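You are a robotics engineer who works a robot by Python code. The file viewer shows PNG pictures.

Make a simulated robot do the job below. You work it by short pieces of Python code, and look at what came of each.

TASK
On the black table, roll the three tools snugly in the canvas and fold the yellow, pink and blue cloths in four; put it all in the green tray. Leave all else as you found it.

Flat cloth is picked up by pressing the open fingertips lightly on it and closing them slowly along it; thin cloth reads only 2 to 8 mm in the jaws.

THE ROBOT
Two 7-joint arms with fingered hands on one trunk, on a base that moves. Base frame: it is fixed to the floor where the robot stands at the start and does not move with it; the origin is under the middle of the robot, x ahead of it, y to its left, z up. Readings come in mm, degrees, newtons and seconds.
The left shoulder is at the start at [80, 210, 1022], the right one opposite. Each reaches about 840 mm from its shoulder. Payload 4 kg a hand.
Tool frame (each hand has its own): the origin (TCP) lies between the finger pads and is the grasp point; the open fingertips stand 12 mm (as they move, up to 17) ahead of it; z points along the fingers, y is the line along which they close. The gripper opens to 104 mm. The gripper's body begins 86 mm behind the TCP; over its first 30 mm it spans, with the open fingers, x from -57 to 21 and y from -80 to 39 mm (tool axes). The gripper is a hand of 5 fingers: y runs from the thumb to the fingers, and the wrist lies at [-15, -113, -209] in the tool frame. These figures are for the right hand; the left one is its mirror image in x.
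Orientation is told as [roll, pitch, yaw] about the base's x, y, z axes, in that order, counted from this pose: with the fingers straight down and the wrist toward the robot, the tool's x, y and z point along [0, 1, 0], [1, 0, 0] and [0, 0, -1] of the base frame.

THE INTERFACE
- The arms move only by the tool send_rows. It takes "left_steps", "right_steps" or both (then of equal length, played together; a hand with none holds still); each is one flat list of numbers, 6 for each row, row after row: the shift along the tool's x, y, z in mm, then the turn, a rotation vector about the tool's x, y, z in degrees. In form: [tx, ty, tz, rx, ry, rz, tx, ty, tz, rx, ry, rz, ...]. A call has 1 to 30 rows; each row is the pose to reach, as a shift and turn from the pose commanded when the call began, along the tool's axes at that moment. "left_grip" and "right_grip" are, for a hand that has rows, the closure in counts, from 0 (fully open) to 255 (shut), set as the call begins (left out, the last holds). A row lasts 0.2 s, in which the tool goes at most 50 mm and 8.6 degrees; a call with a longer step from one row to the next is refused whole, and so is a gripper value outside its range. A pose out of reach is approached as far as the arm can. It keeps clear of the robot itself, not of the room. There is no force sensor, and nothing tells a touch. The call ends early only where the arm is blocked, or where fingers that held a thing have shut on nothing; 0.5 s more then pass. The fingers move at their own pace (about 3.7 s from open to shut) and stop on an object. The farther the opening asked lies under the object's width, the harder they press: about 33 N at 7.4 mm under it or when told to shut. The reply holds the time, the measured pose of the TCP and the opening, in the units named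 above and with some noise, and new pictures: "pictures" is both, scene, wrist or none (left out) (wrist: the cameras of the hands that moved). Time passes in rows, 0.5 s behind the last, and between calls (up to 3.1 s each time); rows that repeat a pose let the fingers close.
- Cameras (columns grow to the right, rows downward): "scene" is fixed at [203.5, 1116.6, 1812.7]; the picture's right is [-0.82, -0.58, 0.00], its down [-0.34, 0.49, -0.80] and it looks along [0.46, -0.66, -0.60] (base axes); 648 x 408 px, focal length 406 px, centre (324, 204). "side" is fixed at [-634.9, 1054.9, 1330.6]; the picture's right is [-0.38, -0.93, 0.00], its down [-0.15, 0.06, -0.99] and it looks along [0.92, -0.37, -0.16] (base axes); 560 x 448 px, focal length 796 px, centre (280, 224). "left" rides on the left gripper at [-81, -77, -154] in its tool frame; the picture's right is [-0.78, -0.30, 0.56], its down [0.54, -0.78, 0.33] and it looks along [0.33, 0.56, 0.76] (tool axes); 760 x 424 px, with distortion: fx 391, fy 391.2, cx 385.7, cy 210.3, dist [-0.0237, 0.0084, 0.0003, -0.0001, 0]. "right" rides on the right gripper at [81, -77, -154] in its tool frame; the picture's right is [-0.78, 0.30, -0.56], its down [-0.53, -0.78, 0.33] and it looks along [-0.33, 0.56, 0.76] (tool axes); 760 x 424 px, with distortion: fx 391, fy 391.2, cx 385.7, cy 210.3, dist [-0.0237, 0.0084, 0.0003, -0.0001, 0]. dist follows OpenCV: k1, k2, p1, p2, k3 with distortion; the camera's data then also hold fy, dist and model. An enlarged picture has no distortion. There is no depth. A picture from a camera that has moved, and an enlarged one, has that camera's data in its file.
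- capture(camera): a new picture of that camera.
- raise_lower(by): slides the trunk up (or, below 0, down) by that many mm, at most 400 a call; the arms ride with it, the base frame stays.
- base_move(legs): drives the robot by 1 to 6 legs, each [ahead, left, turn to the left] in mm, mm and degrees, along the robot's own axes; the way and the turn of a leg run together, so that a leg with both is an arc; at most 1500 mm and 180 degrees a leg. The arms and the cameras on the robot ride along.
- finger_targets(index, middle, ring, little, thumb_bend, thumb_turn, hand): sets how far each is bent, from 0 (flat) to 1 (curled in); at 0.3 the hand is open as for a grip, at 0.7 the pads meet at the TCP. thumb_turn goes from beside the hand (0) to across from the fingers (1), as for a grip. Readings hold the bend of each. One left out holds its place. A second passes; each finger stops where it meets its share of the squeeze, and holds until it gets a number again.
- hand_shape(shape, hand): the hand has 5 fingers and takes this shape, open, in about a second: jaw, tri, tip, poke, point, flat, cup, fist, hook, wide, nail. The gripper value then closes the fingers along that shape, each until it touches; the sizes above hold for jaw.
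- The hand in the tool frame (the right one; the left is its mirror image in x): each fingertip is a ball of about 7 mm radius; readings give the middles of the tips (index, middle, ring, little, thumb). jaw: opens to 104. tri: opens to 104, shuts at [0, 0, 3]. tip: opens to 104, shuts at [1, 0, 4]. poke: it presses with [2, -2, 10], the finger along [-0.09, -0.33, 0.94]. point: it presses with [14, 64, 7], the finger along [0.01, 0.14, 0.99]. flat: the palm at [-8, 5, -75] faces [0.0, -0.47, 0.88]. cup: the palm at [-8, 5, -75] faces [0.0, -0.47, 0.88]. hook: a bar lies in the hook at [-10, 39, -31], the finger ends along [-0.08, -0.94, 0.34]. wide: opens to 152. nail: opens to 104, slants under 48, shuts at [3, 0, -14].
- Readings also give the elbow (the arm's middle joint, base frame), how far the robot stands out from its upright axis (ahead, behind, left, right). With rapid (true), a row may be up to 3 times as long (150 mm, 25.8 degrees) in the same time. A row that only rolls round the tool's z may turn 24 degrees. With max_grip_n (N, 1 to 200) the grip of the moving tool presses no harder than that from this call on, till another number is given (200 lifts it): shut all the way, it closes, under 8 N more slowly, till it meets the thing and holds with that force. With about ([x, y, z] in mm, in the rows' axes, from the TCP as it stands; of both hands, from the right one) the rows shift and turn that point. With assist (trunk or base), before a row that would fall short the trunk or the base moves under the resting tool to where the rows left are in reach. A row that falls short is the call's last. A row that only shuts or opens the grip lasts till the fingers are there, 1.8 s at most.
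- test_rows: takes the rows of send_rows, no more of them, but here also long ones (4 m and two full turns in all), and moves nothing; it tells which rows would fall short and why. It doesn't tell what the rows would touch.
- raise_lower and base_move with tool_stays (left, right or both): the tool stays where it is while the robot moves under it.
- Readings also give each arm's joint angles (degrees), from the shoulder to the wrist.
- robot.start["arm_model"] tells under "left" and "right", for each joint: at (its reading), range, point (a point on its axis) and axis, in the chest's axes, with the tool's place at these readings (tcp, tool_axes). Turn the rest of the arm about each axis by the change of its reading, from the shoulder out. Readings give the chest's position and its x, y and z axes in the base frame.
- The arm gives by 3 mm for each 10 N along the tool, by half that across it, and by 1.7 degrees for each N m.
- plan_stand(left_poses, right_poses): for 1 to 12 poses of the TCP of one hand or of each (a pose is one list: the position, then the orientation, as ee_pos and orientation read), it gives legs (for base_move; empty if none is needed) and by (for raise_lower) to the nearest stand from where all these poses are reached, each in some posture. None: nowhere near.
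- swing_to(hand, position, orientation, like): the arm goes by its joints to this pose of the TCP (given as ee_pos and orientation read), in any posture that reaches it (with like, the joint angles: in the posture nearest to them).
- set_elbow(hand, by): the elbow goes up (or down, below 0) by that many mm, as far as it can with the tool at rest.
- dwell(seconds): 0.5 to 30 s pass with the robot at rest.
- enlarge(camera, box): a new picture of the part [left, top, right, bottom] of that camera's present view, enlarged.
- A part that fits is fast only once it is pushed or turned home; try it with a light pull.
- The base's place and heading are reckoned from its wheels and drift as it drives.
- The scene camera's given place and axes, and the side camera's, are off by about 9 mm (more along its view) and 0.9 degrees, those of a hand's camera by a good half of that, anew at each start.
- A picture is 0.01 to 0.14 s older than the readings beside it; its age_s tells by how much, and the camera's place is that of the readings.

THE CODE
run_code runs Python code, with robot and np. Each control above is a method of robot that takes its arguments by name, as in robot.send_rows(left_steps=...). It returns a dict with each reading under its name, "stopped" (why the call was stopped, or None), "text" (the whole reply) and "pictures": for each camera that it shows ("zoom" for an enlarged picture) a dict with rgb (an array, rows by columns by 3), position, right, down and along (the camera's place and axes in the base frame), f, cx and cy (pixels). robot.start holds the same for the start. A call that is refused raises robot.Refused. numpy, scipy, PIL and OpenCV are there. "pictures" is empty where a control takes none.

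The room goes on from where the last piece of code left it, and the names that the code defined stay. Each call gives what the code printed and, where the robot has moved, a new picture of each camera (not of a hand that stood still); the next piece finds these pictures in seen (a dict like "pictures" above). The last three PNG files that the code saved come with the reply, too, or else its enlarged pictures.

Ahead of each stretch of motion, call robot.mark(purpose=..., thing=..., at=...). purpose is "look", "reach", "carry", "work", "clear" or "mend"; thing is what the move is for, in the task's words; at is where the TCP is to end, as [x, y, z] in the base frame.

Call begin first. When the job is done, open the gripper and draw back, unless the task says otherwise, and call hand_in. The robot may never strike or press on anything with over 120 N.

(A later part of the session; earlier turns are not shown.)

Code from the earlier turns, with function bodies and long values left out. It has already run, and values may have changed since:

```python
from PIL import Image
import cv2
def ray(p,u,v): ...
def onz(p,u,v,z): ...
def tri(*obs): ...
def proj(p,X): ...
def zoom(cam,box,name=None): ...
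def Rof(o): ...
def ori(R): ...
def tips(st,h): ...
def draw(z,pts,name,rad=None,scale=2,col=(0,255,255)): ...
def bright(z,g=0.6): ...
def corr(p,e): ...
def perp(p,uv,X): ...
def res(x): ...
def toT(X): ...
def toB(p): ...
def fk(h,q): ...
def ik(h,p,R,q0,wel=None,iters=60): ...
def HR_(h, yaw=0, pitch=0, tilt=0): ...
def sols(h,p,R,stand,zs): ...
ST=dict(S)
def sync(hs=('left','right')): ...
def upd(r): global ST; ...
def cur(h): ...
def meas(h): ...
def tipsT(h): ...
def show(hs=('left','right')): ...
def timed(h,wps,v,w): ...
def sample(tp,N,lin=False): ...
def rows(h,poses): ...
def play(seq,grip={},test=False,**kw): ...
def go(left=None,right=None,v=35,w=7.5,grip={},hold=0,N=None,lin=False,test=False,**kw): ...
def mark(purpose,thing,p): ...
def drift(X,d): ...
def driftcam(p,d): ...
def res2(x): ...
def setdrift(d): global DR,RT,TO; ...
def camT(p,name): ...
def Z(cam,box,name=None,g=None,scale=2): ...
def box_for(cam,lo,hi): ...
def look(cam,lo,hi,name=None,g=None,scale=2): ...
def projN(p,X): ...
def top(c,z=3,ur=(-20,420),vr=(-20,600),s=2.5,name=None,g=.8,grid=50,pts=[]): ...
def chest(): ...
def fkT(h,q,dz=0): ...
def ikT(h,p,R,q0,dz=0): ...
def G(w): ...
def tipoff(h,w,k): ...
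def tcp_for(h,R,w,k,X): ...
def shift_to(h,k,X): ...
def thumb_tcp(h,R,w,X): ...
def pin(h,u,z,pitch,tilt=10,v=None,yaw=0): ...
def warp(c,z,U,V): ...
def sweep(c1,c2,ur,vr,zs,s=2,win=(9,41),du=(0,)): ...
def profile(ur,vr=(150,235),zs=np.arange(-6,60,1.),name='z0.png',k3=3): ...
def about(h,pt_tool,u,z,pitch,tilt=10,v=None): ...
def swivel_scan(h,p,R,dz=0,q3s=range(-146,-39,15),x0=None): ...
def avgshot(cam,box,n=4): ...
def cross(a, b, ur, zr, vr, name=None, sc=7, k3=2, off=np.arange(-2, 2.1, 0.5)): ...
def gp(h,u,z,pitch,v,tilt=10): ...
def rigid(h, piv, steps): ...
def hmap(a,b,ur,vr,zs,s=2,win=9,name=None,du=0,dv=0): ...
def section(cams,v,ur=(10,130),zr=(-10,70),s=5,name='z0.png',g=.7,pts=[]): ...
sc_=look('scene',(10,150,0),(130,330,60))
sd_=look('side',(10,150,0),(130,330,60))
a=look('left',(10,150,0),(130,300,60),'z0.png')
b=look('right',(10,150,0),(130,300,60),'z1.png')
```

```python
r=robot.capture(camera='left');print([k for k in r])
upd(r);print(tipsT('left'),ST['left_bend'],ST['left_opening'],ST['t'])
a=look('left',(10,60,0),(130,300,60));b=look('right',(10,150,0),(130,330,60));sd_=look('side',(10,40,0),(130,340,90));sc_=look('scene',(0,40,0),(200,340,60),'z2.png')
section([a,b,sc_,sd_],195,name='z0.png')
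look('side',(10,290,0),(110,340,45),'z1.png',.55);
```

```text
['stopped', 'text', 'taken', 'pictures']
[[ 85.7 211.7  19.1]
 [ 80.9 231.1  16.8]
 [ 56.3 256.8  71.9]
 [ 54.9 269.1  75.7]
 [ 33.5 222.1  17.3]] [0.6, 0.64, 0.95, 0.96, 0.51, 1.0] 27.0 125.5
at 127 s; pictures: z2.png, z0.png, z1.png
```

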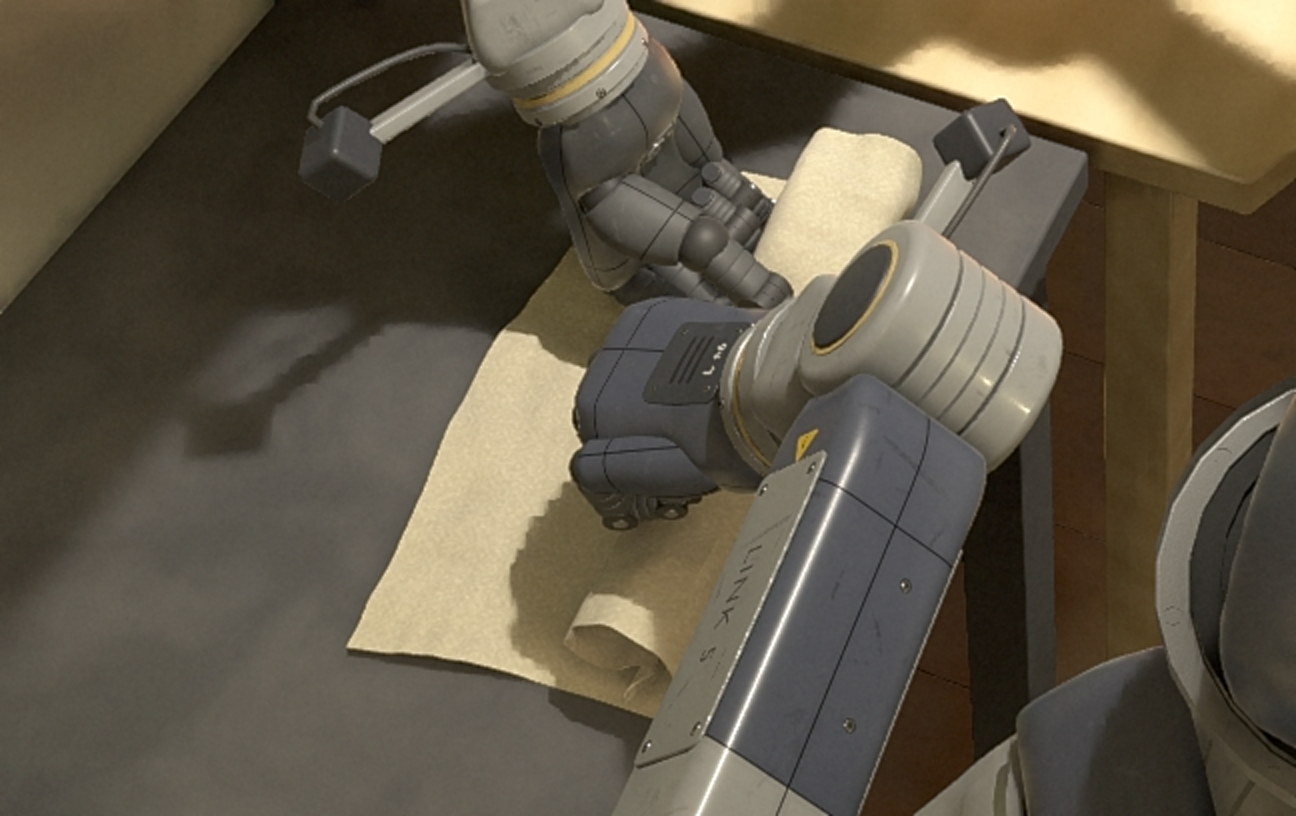

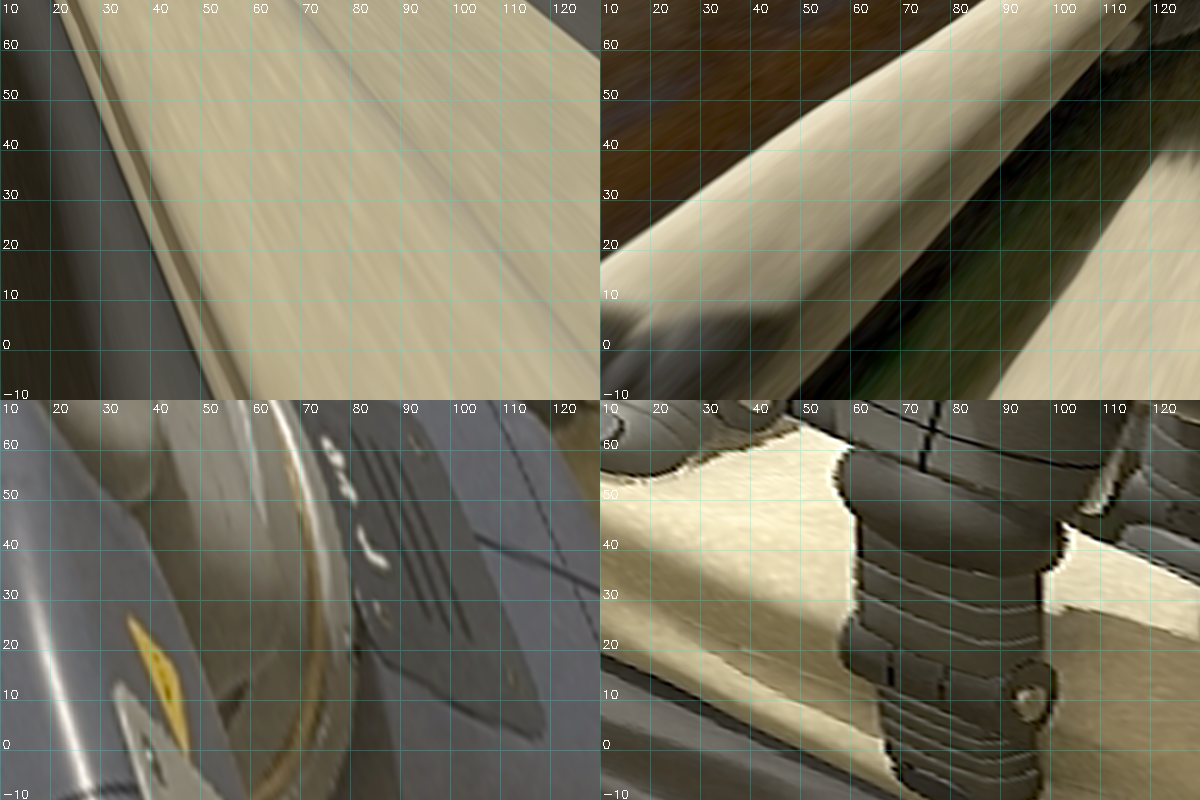

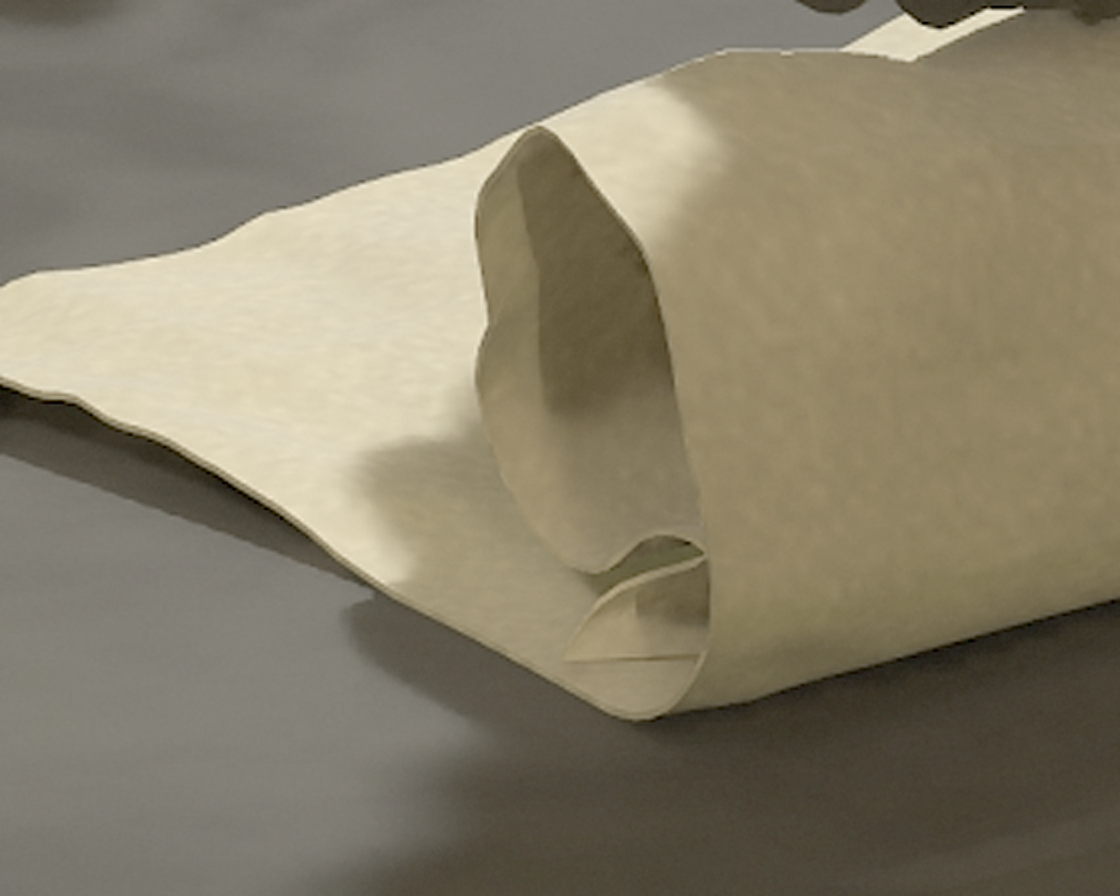

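```python
mark('clear','canvas roll with the tools',(110,150,32))
upd(robot.finger_targets(hand='right',thumb_bend=0.5))
show(('left','right'));print(tipsT('left'),ST['left_bend'],tipsT('right'),ST['right_bend'])
a=look('left',(10,100,0),(130,300,60),'z0.png');c=look('side',(10,120,0),(130,340,90),'z2.png')
```

```text
left t 128.2 pos [ 67.  222.2  22.3] err [ 0.   0.2 -0.7] rot err [0.2 0.3 0.1] open 12.2 elbow [-67. 570. 182.] q [  33.   57. -103.  117.   15.  -83.   90.]
right t 128.2 pos [ 65.6 166.8  28.8] err [0.2 0.9 0.6] rot err [-0.1 -0.1  0.2] open 33.4 elbow [ 13. -83. 249.] q [  12.   72.  -87.   55.   97. -104.   58.]
[[ 75.9 214.3  21.7]
 [ 64.9 230.6  17.5]
 [ 59.2 257.7  82.8]
 [ 56.3 271.5  84.5]
 [ 43.5 220.   18.3]] [0.7, 0.72, 1.0, 1.0, 0.57, 1.0] [[ 64.5 175.7  22. ]
 [ 61.3 159.1  24.2]
 [119.1 133.   58.6]
 [120.6 120.7  62.1]
 [ 47.1 171.2  68. ]] [0.69, 0.71, 1.0, 1.0, 0.49, 1.0]
at 129 s; pictures: scene, right, left, side, z0.png, z2.png
```

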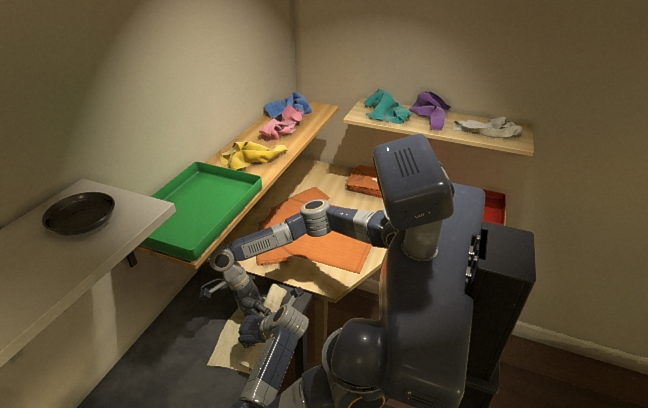

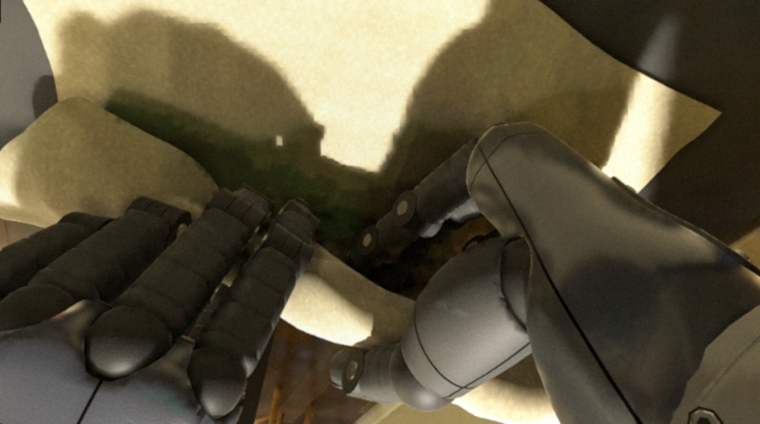

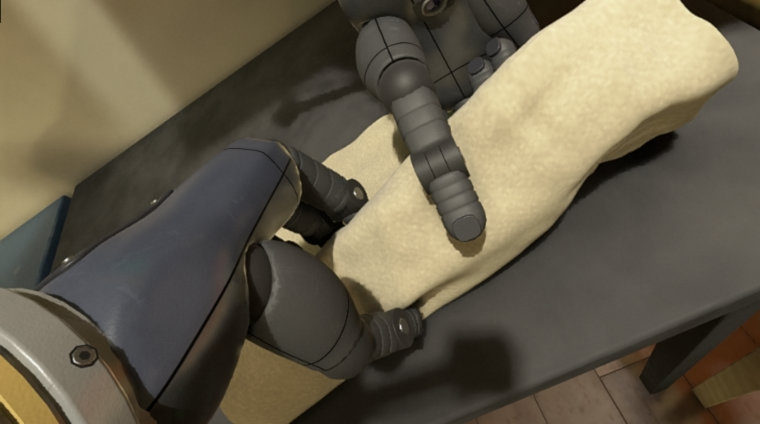

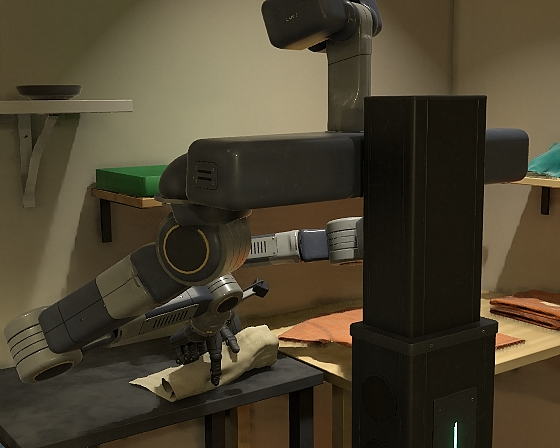

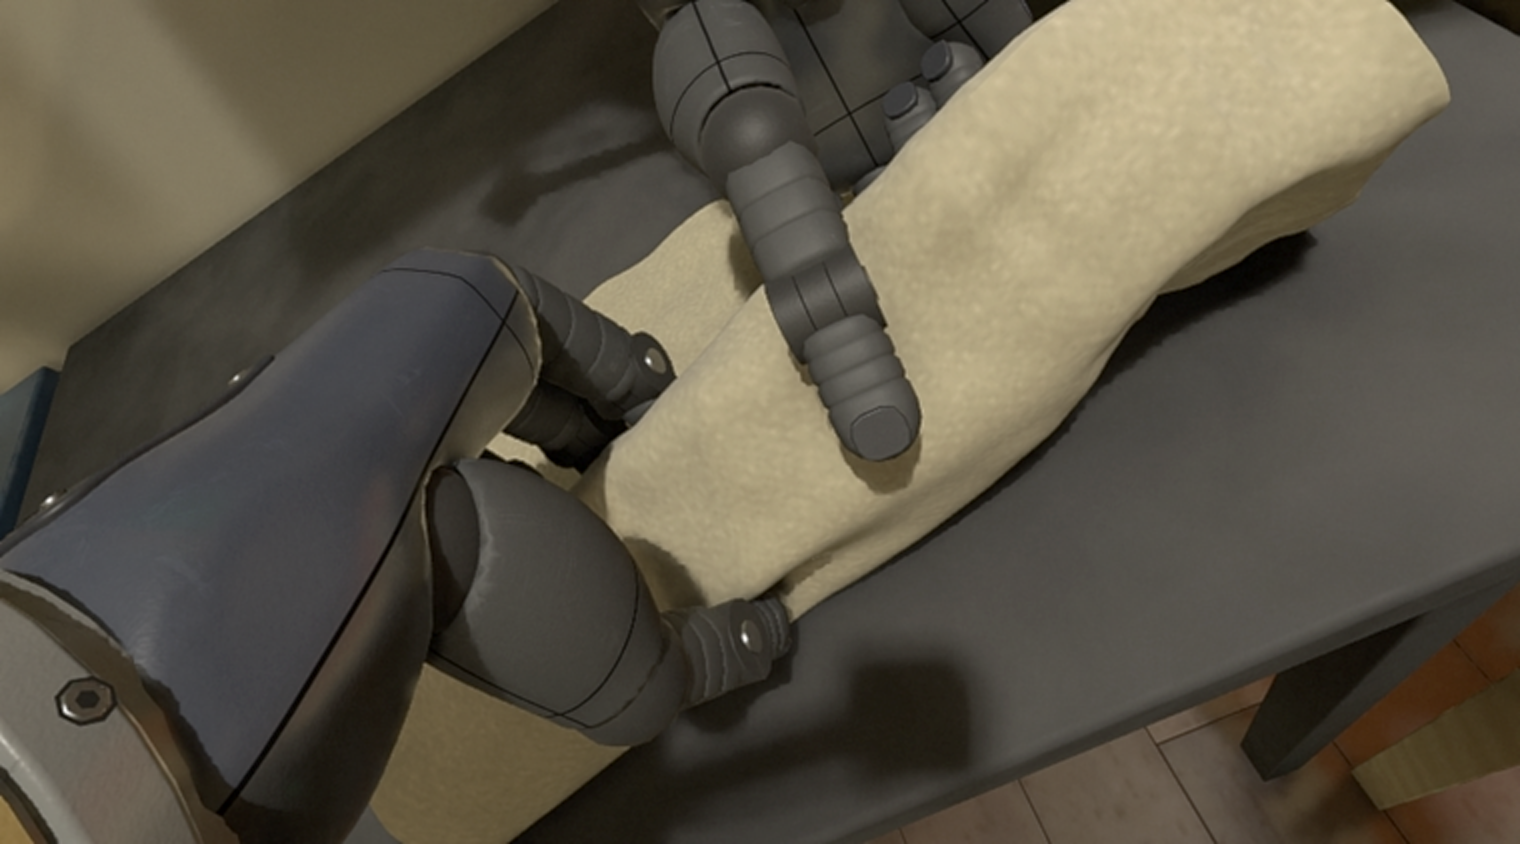

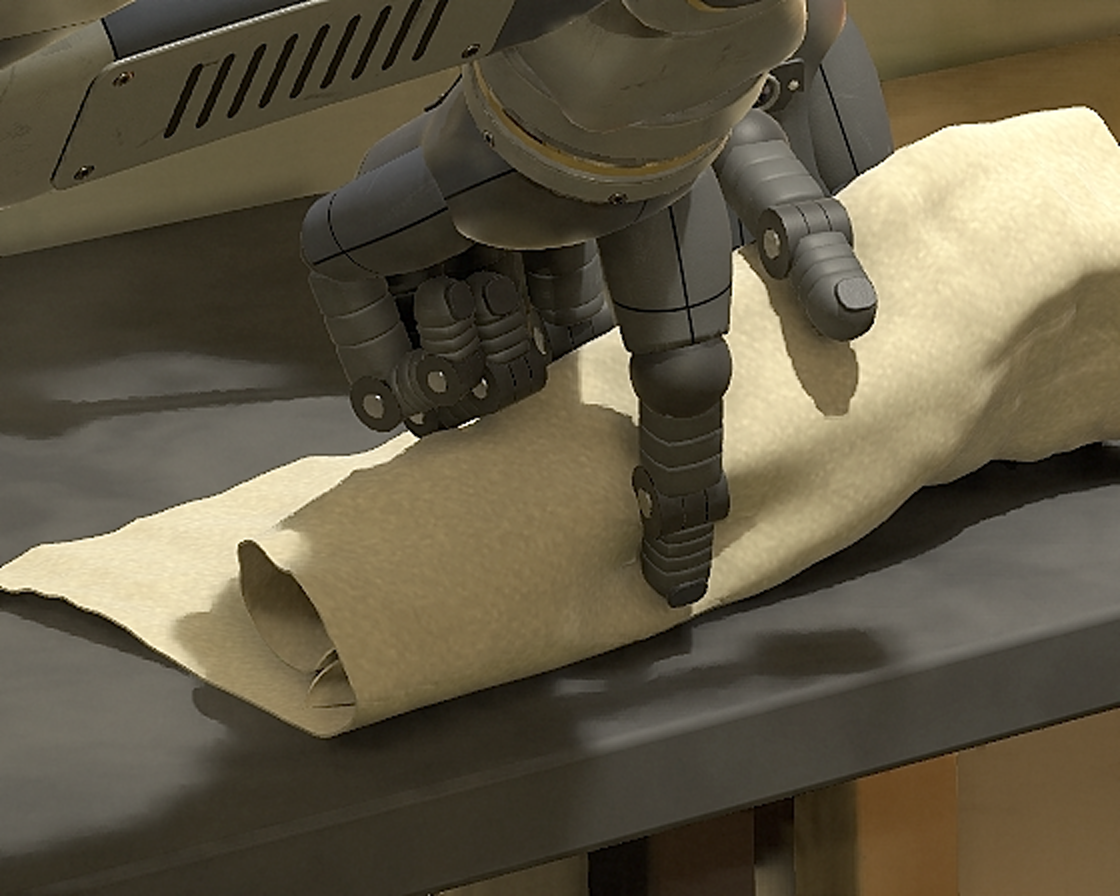

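```python
sd_=look('side',(10,30,0),(130,340,100),'z0.png');sc_=look('scene',(0,30,0),(200,340,90),'z1.png')
a=look('left',(10,40,0),(130,250,90));b=look('right',(10,150,0),(130,330,60),'z2.png',.6)
```

```text
at 129 s; pictures: z0.png, z1.png, z2.png
```

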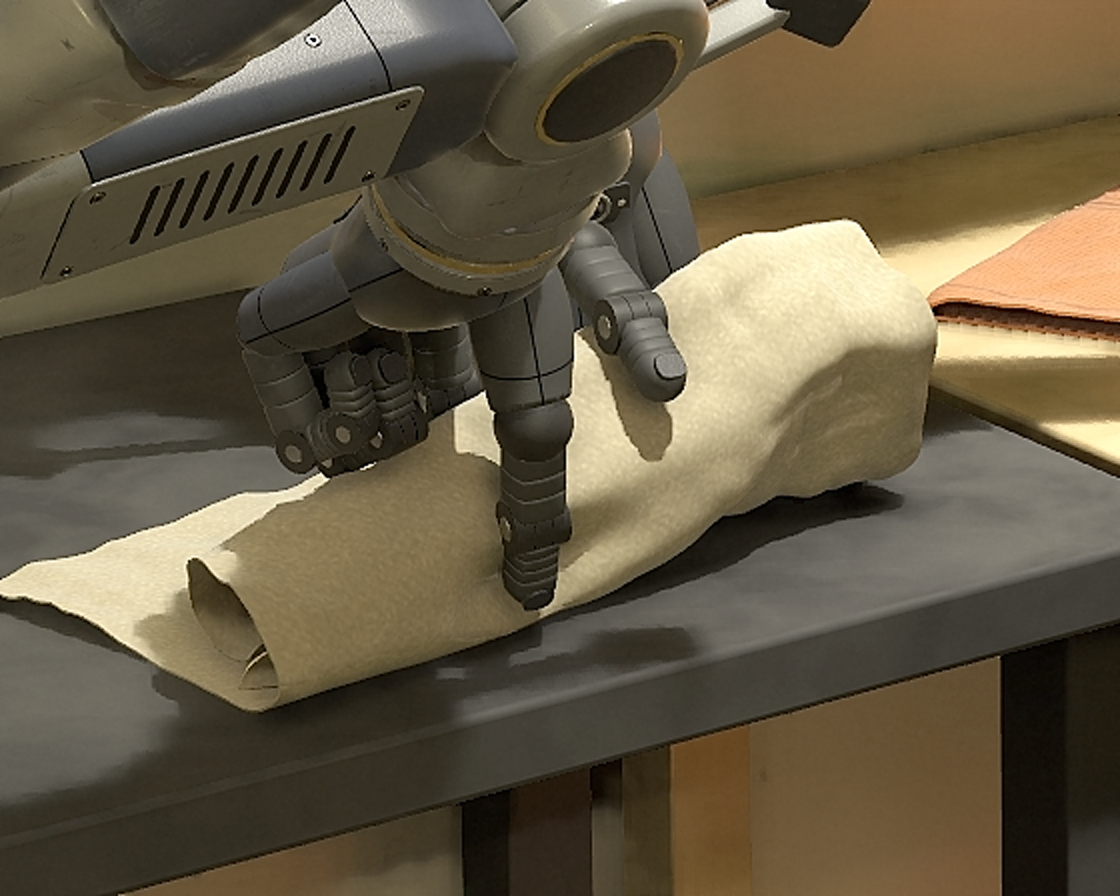

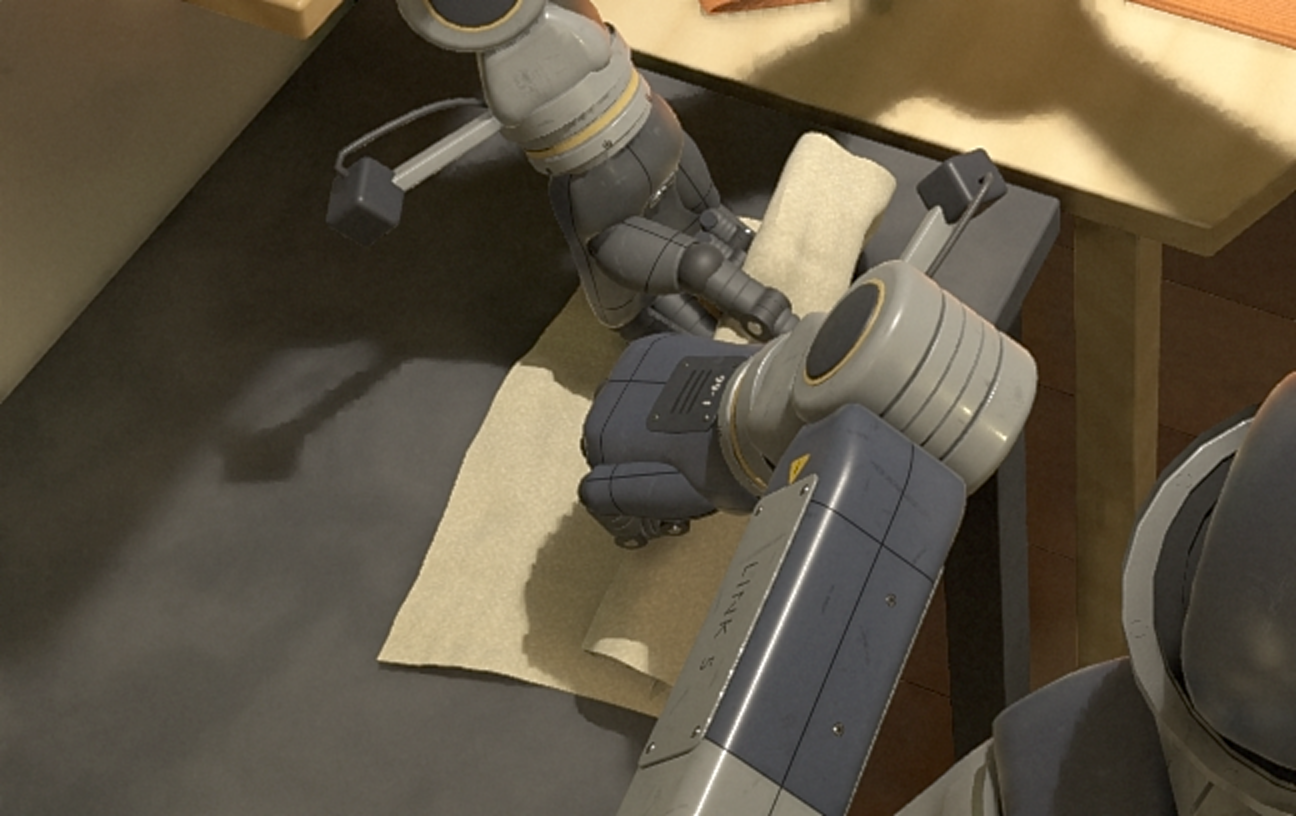

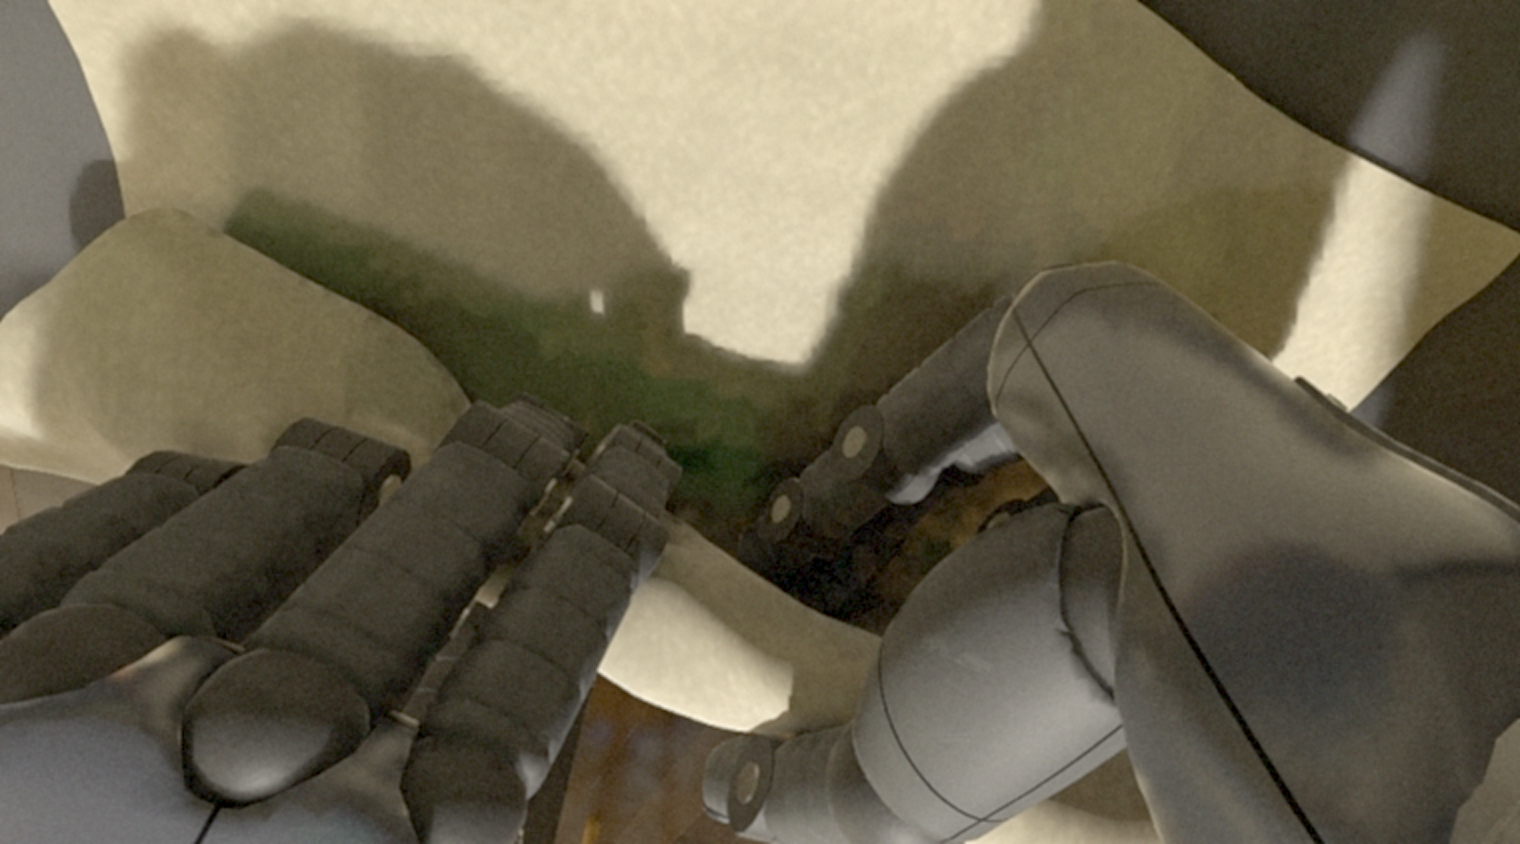

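```python
section([a,b,sc_,sd_],100,ur=(0,130),zr=(-10,100),s=4,name='z0.png')
section([a,b,sc_,sd_],190,ur=(0,130),zr=(-10,100),s=4,name='z1.png')
section([a,b,sc_,sd_],285,ur=(0,130),zr=(-10,100),s=4,name='z2.png')
```

```text
at 129 s; pictures: z0.png, z1.png, z2.png
```

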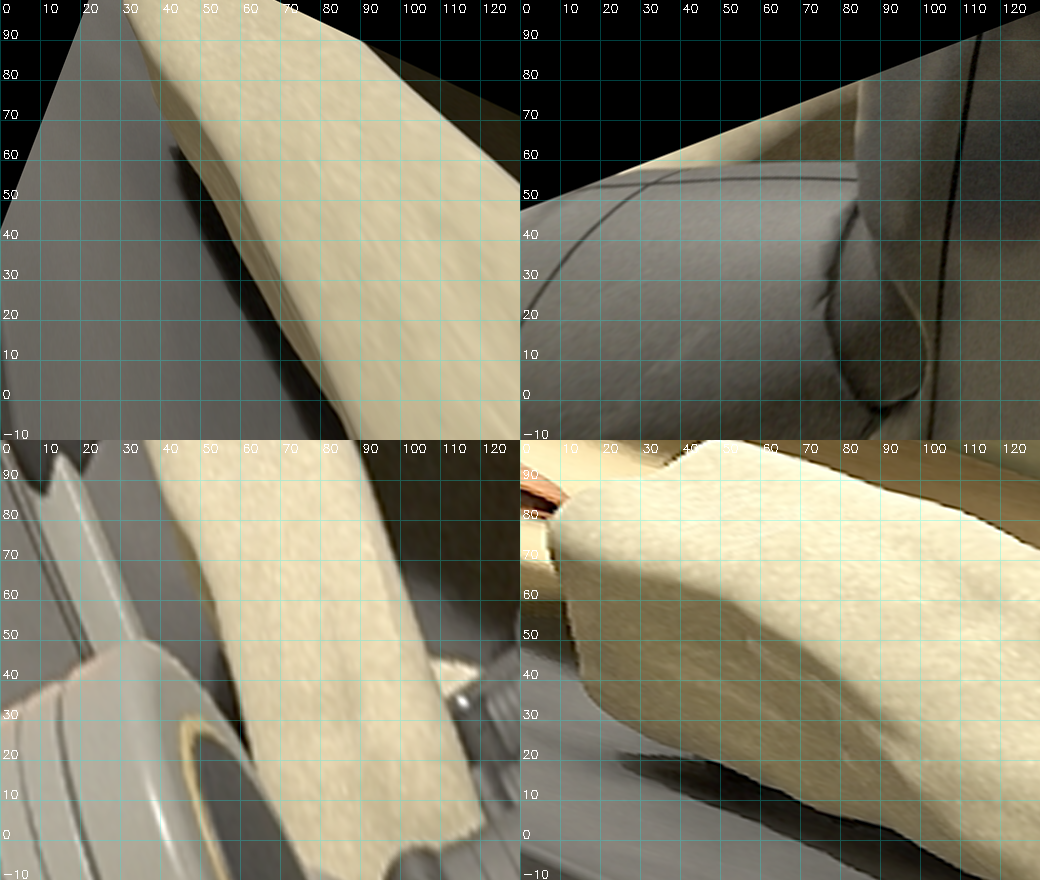

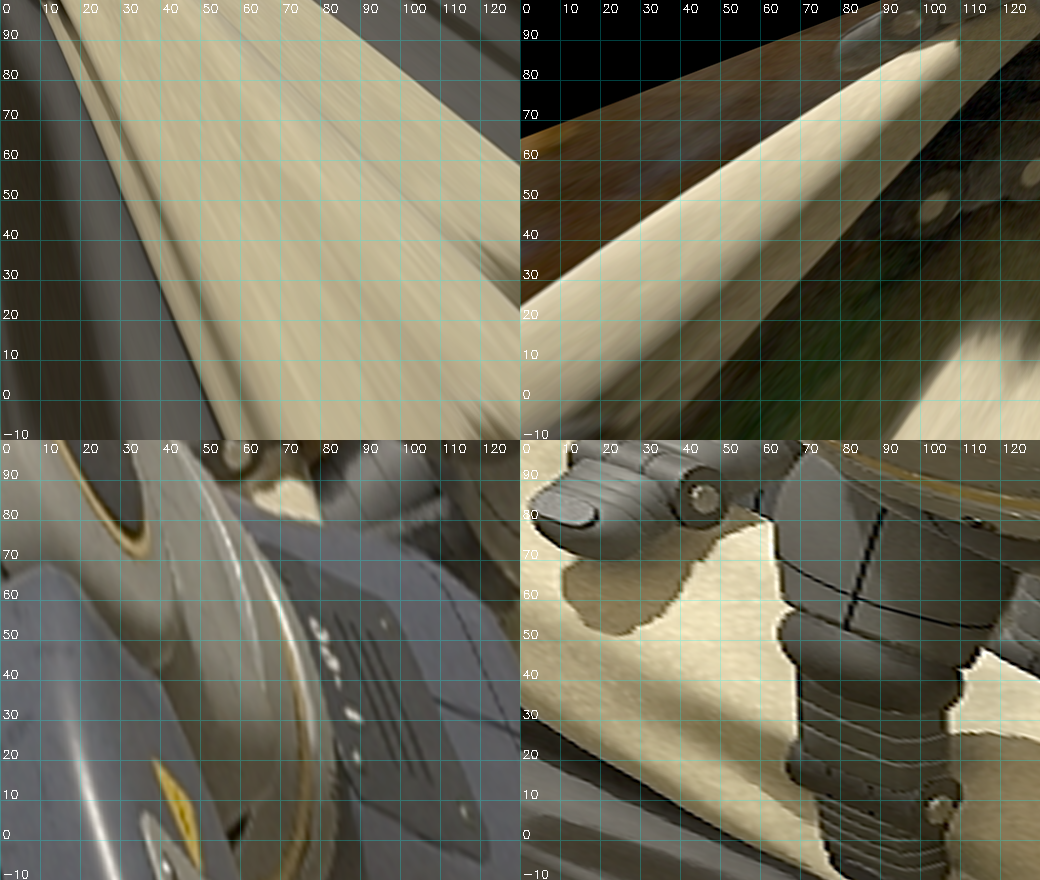

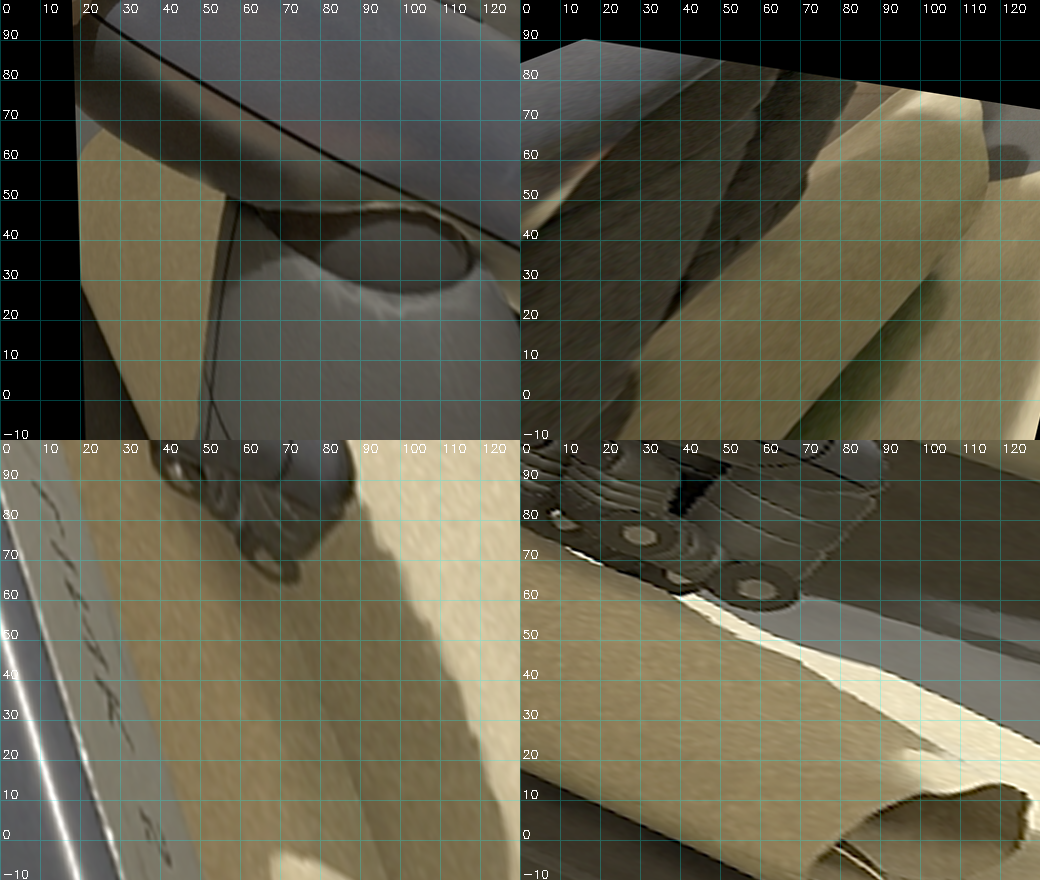

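```python
SPH=np.array([[81,-77,-154,24],[85,-90,-180,16],[45,-80,-155,12],[-15,-113,-209,48],[-15,-80,-148,42],[-15,-45,-115,38],[-15,-5,-100,36],[-17,15,-70,34],[-35,15,-50,24],[-5,28,-45,22],[3,-45,-70,22],[0,-35,-30,14],[0,15,-12,16]],float)
def sph(h,p,R):
    S=SPH.copy()
    if h=='left': S[:,0]*=-1
    return p+S[:,:3]@R.T,S[:,3]
BOX={'shelf':((159,-665,330),(400,295,349)),'tray':((159,-29,349),(380,292,388)),'wall':((400,-900,-800),(500,900,1500)),'upper':((163,308,510),(400,900,528)),'table':((0,-600,-26),(400,590,-1)),'cab':((0,590,-800),(400,1000,60)),'shelf2':((-500,-770,330),(102,-558,349))}
def check(left=None,right=None,v=35,w=7.5,N=None,lin=False,skip=()):
    tp={h:timed(h,x,v,w) for h,x in(('left',left),('right',right)) if x is not None}
    N=N or int(np.ceil(max(t[0][-1] for t in tp.values())))
    seq={h:(sample(tp[h],N,lin) if h in tp else [cur(h)]*N) for h in('left','right')};res={}
    def put(k,d,i,j):
        if k not in res or d<res[k][0]: res[k]=(round(float(d)),i,j)
    for i in range(N):
        S={h:sph(h,*seq[h][i]) for h in seq}
        D=np.linalg.norm(S['left'][0][:,None]-S['right'][0][None],axis=2)-S['left'][1][:,None]-S['right'][1][None]
        put('hands',D.min(),i,tuple(int(x) for x in np.unravel_index(D.argmin(),D.shape)))
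        for h in tp:
            for k,(lo,hi) in BOX.items():
                if k in skip: continue
                d=np.linalg.norm(np.maximum(np.maximum(np.array(lo)-S[h][0],S[h][0]-np.array(hi)),0),axis=1)-S[h][1]
                put(h[0]+' '+k,d.min(),i,int(d.argmin()))
    print('rows',N,{k:x for k,x in res.items() if x[0]<45})
pR,RR=cur('right')
W1=[(pR+[26,-5,1],RR,20),gp('right',118,33,-62,135),gp('right',120,36,-55,60),gp('right',78,42,-38,12),gp('right',25,62,0,10),gp('right',-5,70,22,40,5)]
check(right=W1);go(right=W1,test=True)
```

```text
rows 16 {'hands': (36, 0, (9, 11)), 'r shelf': (17, 6, 3), 'r tray': (36, 6, 3), 'r table': (-1, 0, 9)}
right hand would fall short: row 16 (row 16: the arm would meet the robot's body; short by 16.0 mm and 7.0 degrees; the last pose is in reach with the trunk moved by 50.0 mm; with assist the robot looks for a place from which the rows are in reach)
right fingertips at the last pose, as now bent (base frame): [[708.0, 455.0, 867.0], [712.0, 438.0, 867.0], [686.0, 408.0, 927.0], [687.0, 396.0, 930.0], [669.0, 433.0, 851.0]]
at 129 s; pictures: scene, side
```

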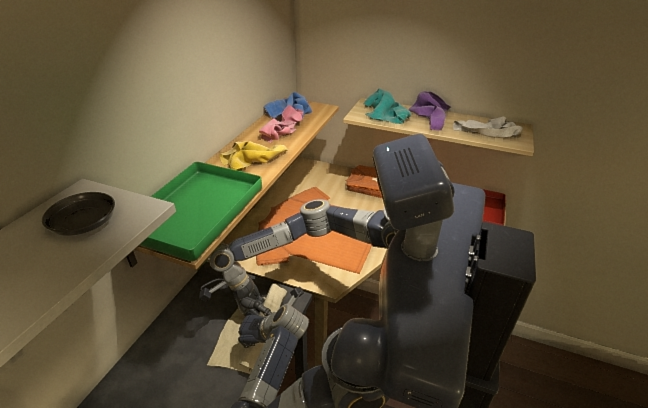

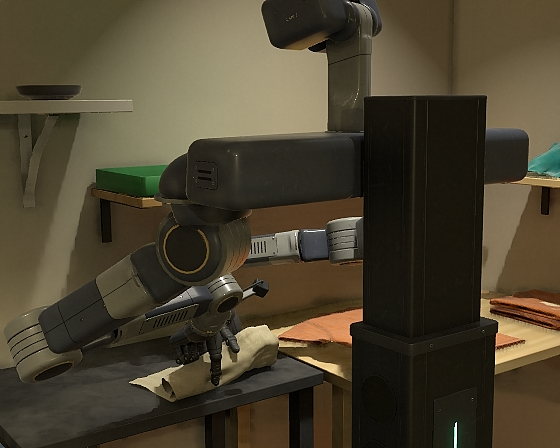

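```python
mark('clear','canvas roll with the tools',(35,15,62))
upd(robot.finger_targets(hand='right',thumb_bend=0.28))
W1=[(pR+[26,-3,1],RR,16),gp('right',118,33,-62,140)+(24,),gp('right',122,36,-55,60),gp('right',85,42,-38,10),gp('right',35,62,5,12)]
check(right=W1)
go(right=W1)
show(('left','right'));print(tipsT('left'),ST['left_bend'])
a=look('left',(10,40,0),(130,300,80),'z0.png');b=look('right',(10,50,0),(130,250,80),'z1.png',.6);c=look('side',(10,30,0),(130,340,90),'z2.png')
```

```text
rows 14 {'hands': (33, 0, (9, 11)), 'r shelf': (20, 6, 3), 'r tray': (38, 7, 3), 'r table': (-2, 0, 9)}
left t 133.3 pos [ 66.8 221.9  22.8] err [-0.2 -0.1 -0.2] rot err [0.3 0.2 0. ] open 7.0 elbow [-68. 571. 182.] q [  33.   57. -103.  117.   15.  -83.   90.]
right t 133.3 pos [34.7 12.3 61.8] err [-0.3  0.3 -0.2] rot err [ 0.   0.2 -0.1] open 51.2 elbow [-268. -283.  223.] q [  88.   65. -111.  136.   29.  -62.   61.]
[[ 72.  213.9  22.2]
 [ 65.3 229.7  17.4]
 [ 58.9 257.2  83.3]
 [ 56.1 271.1  85. ]
 [ 47.5 219.5  19.3]] [0.71, 0.72, 1.0, 1.0, 0.6, 1.0]
at 134 s; pictures: scene, right, left, side, z0.png, z1.png, z2.png
```

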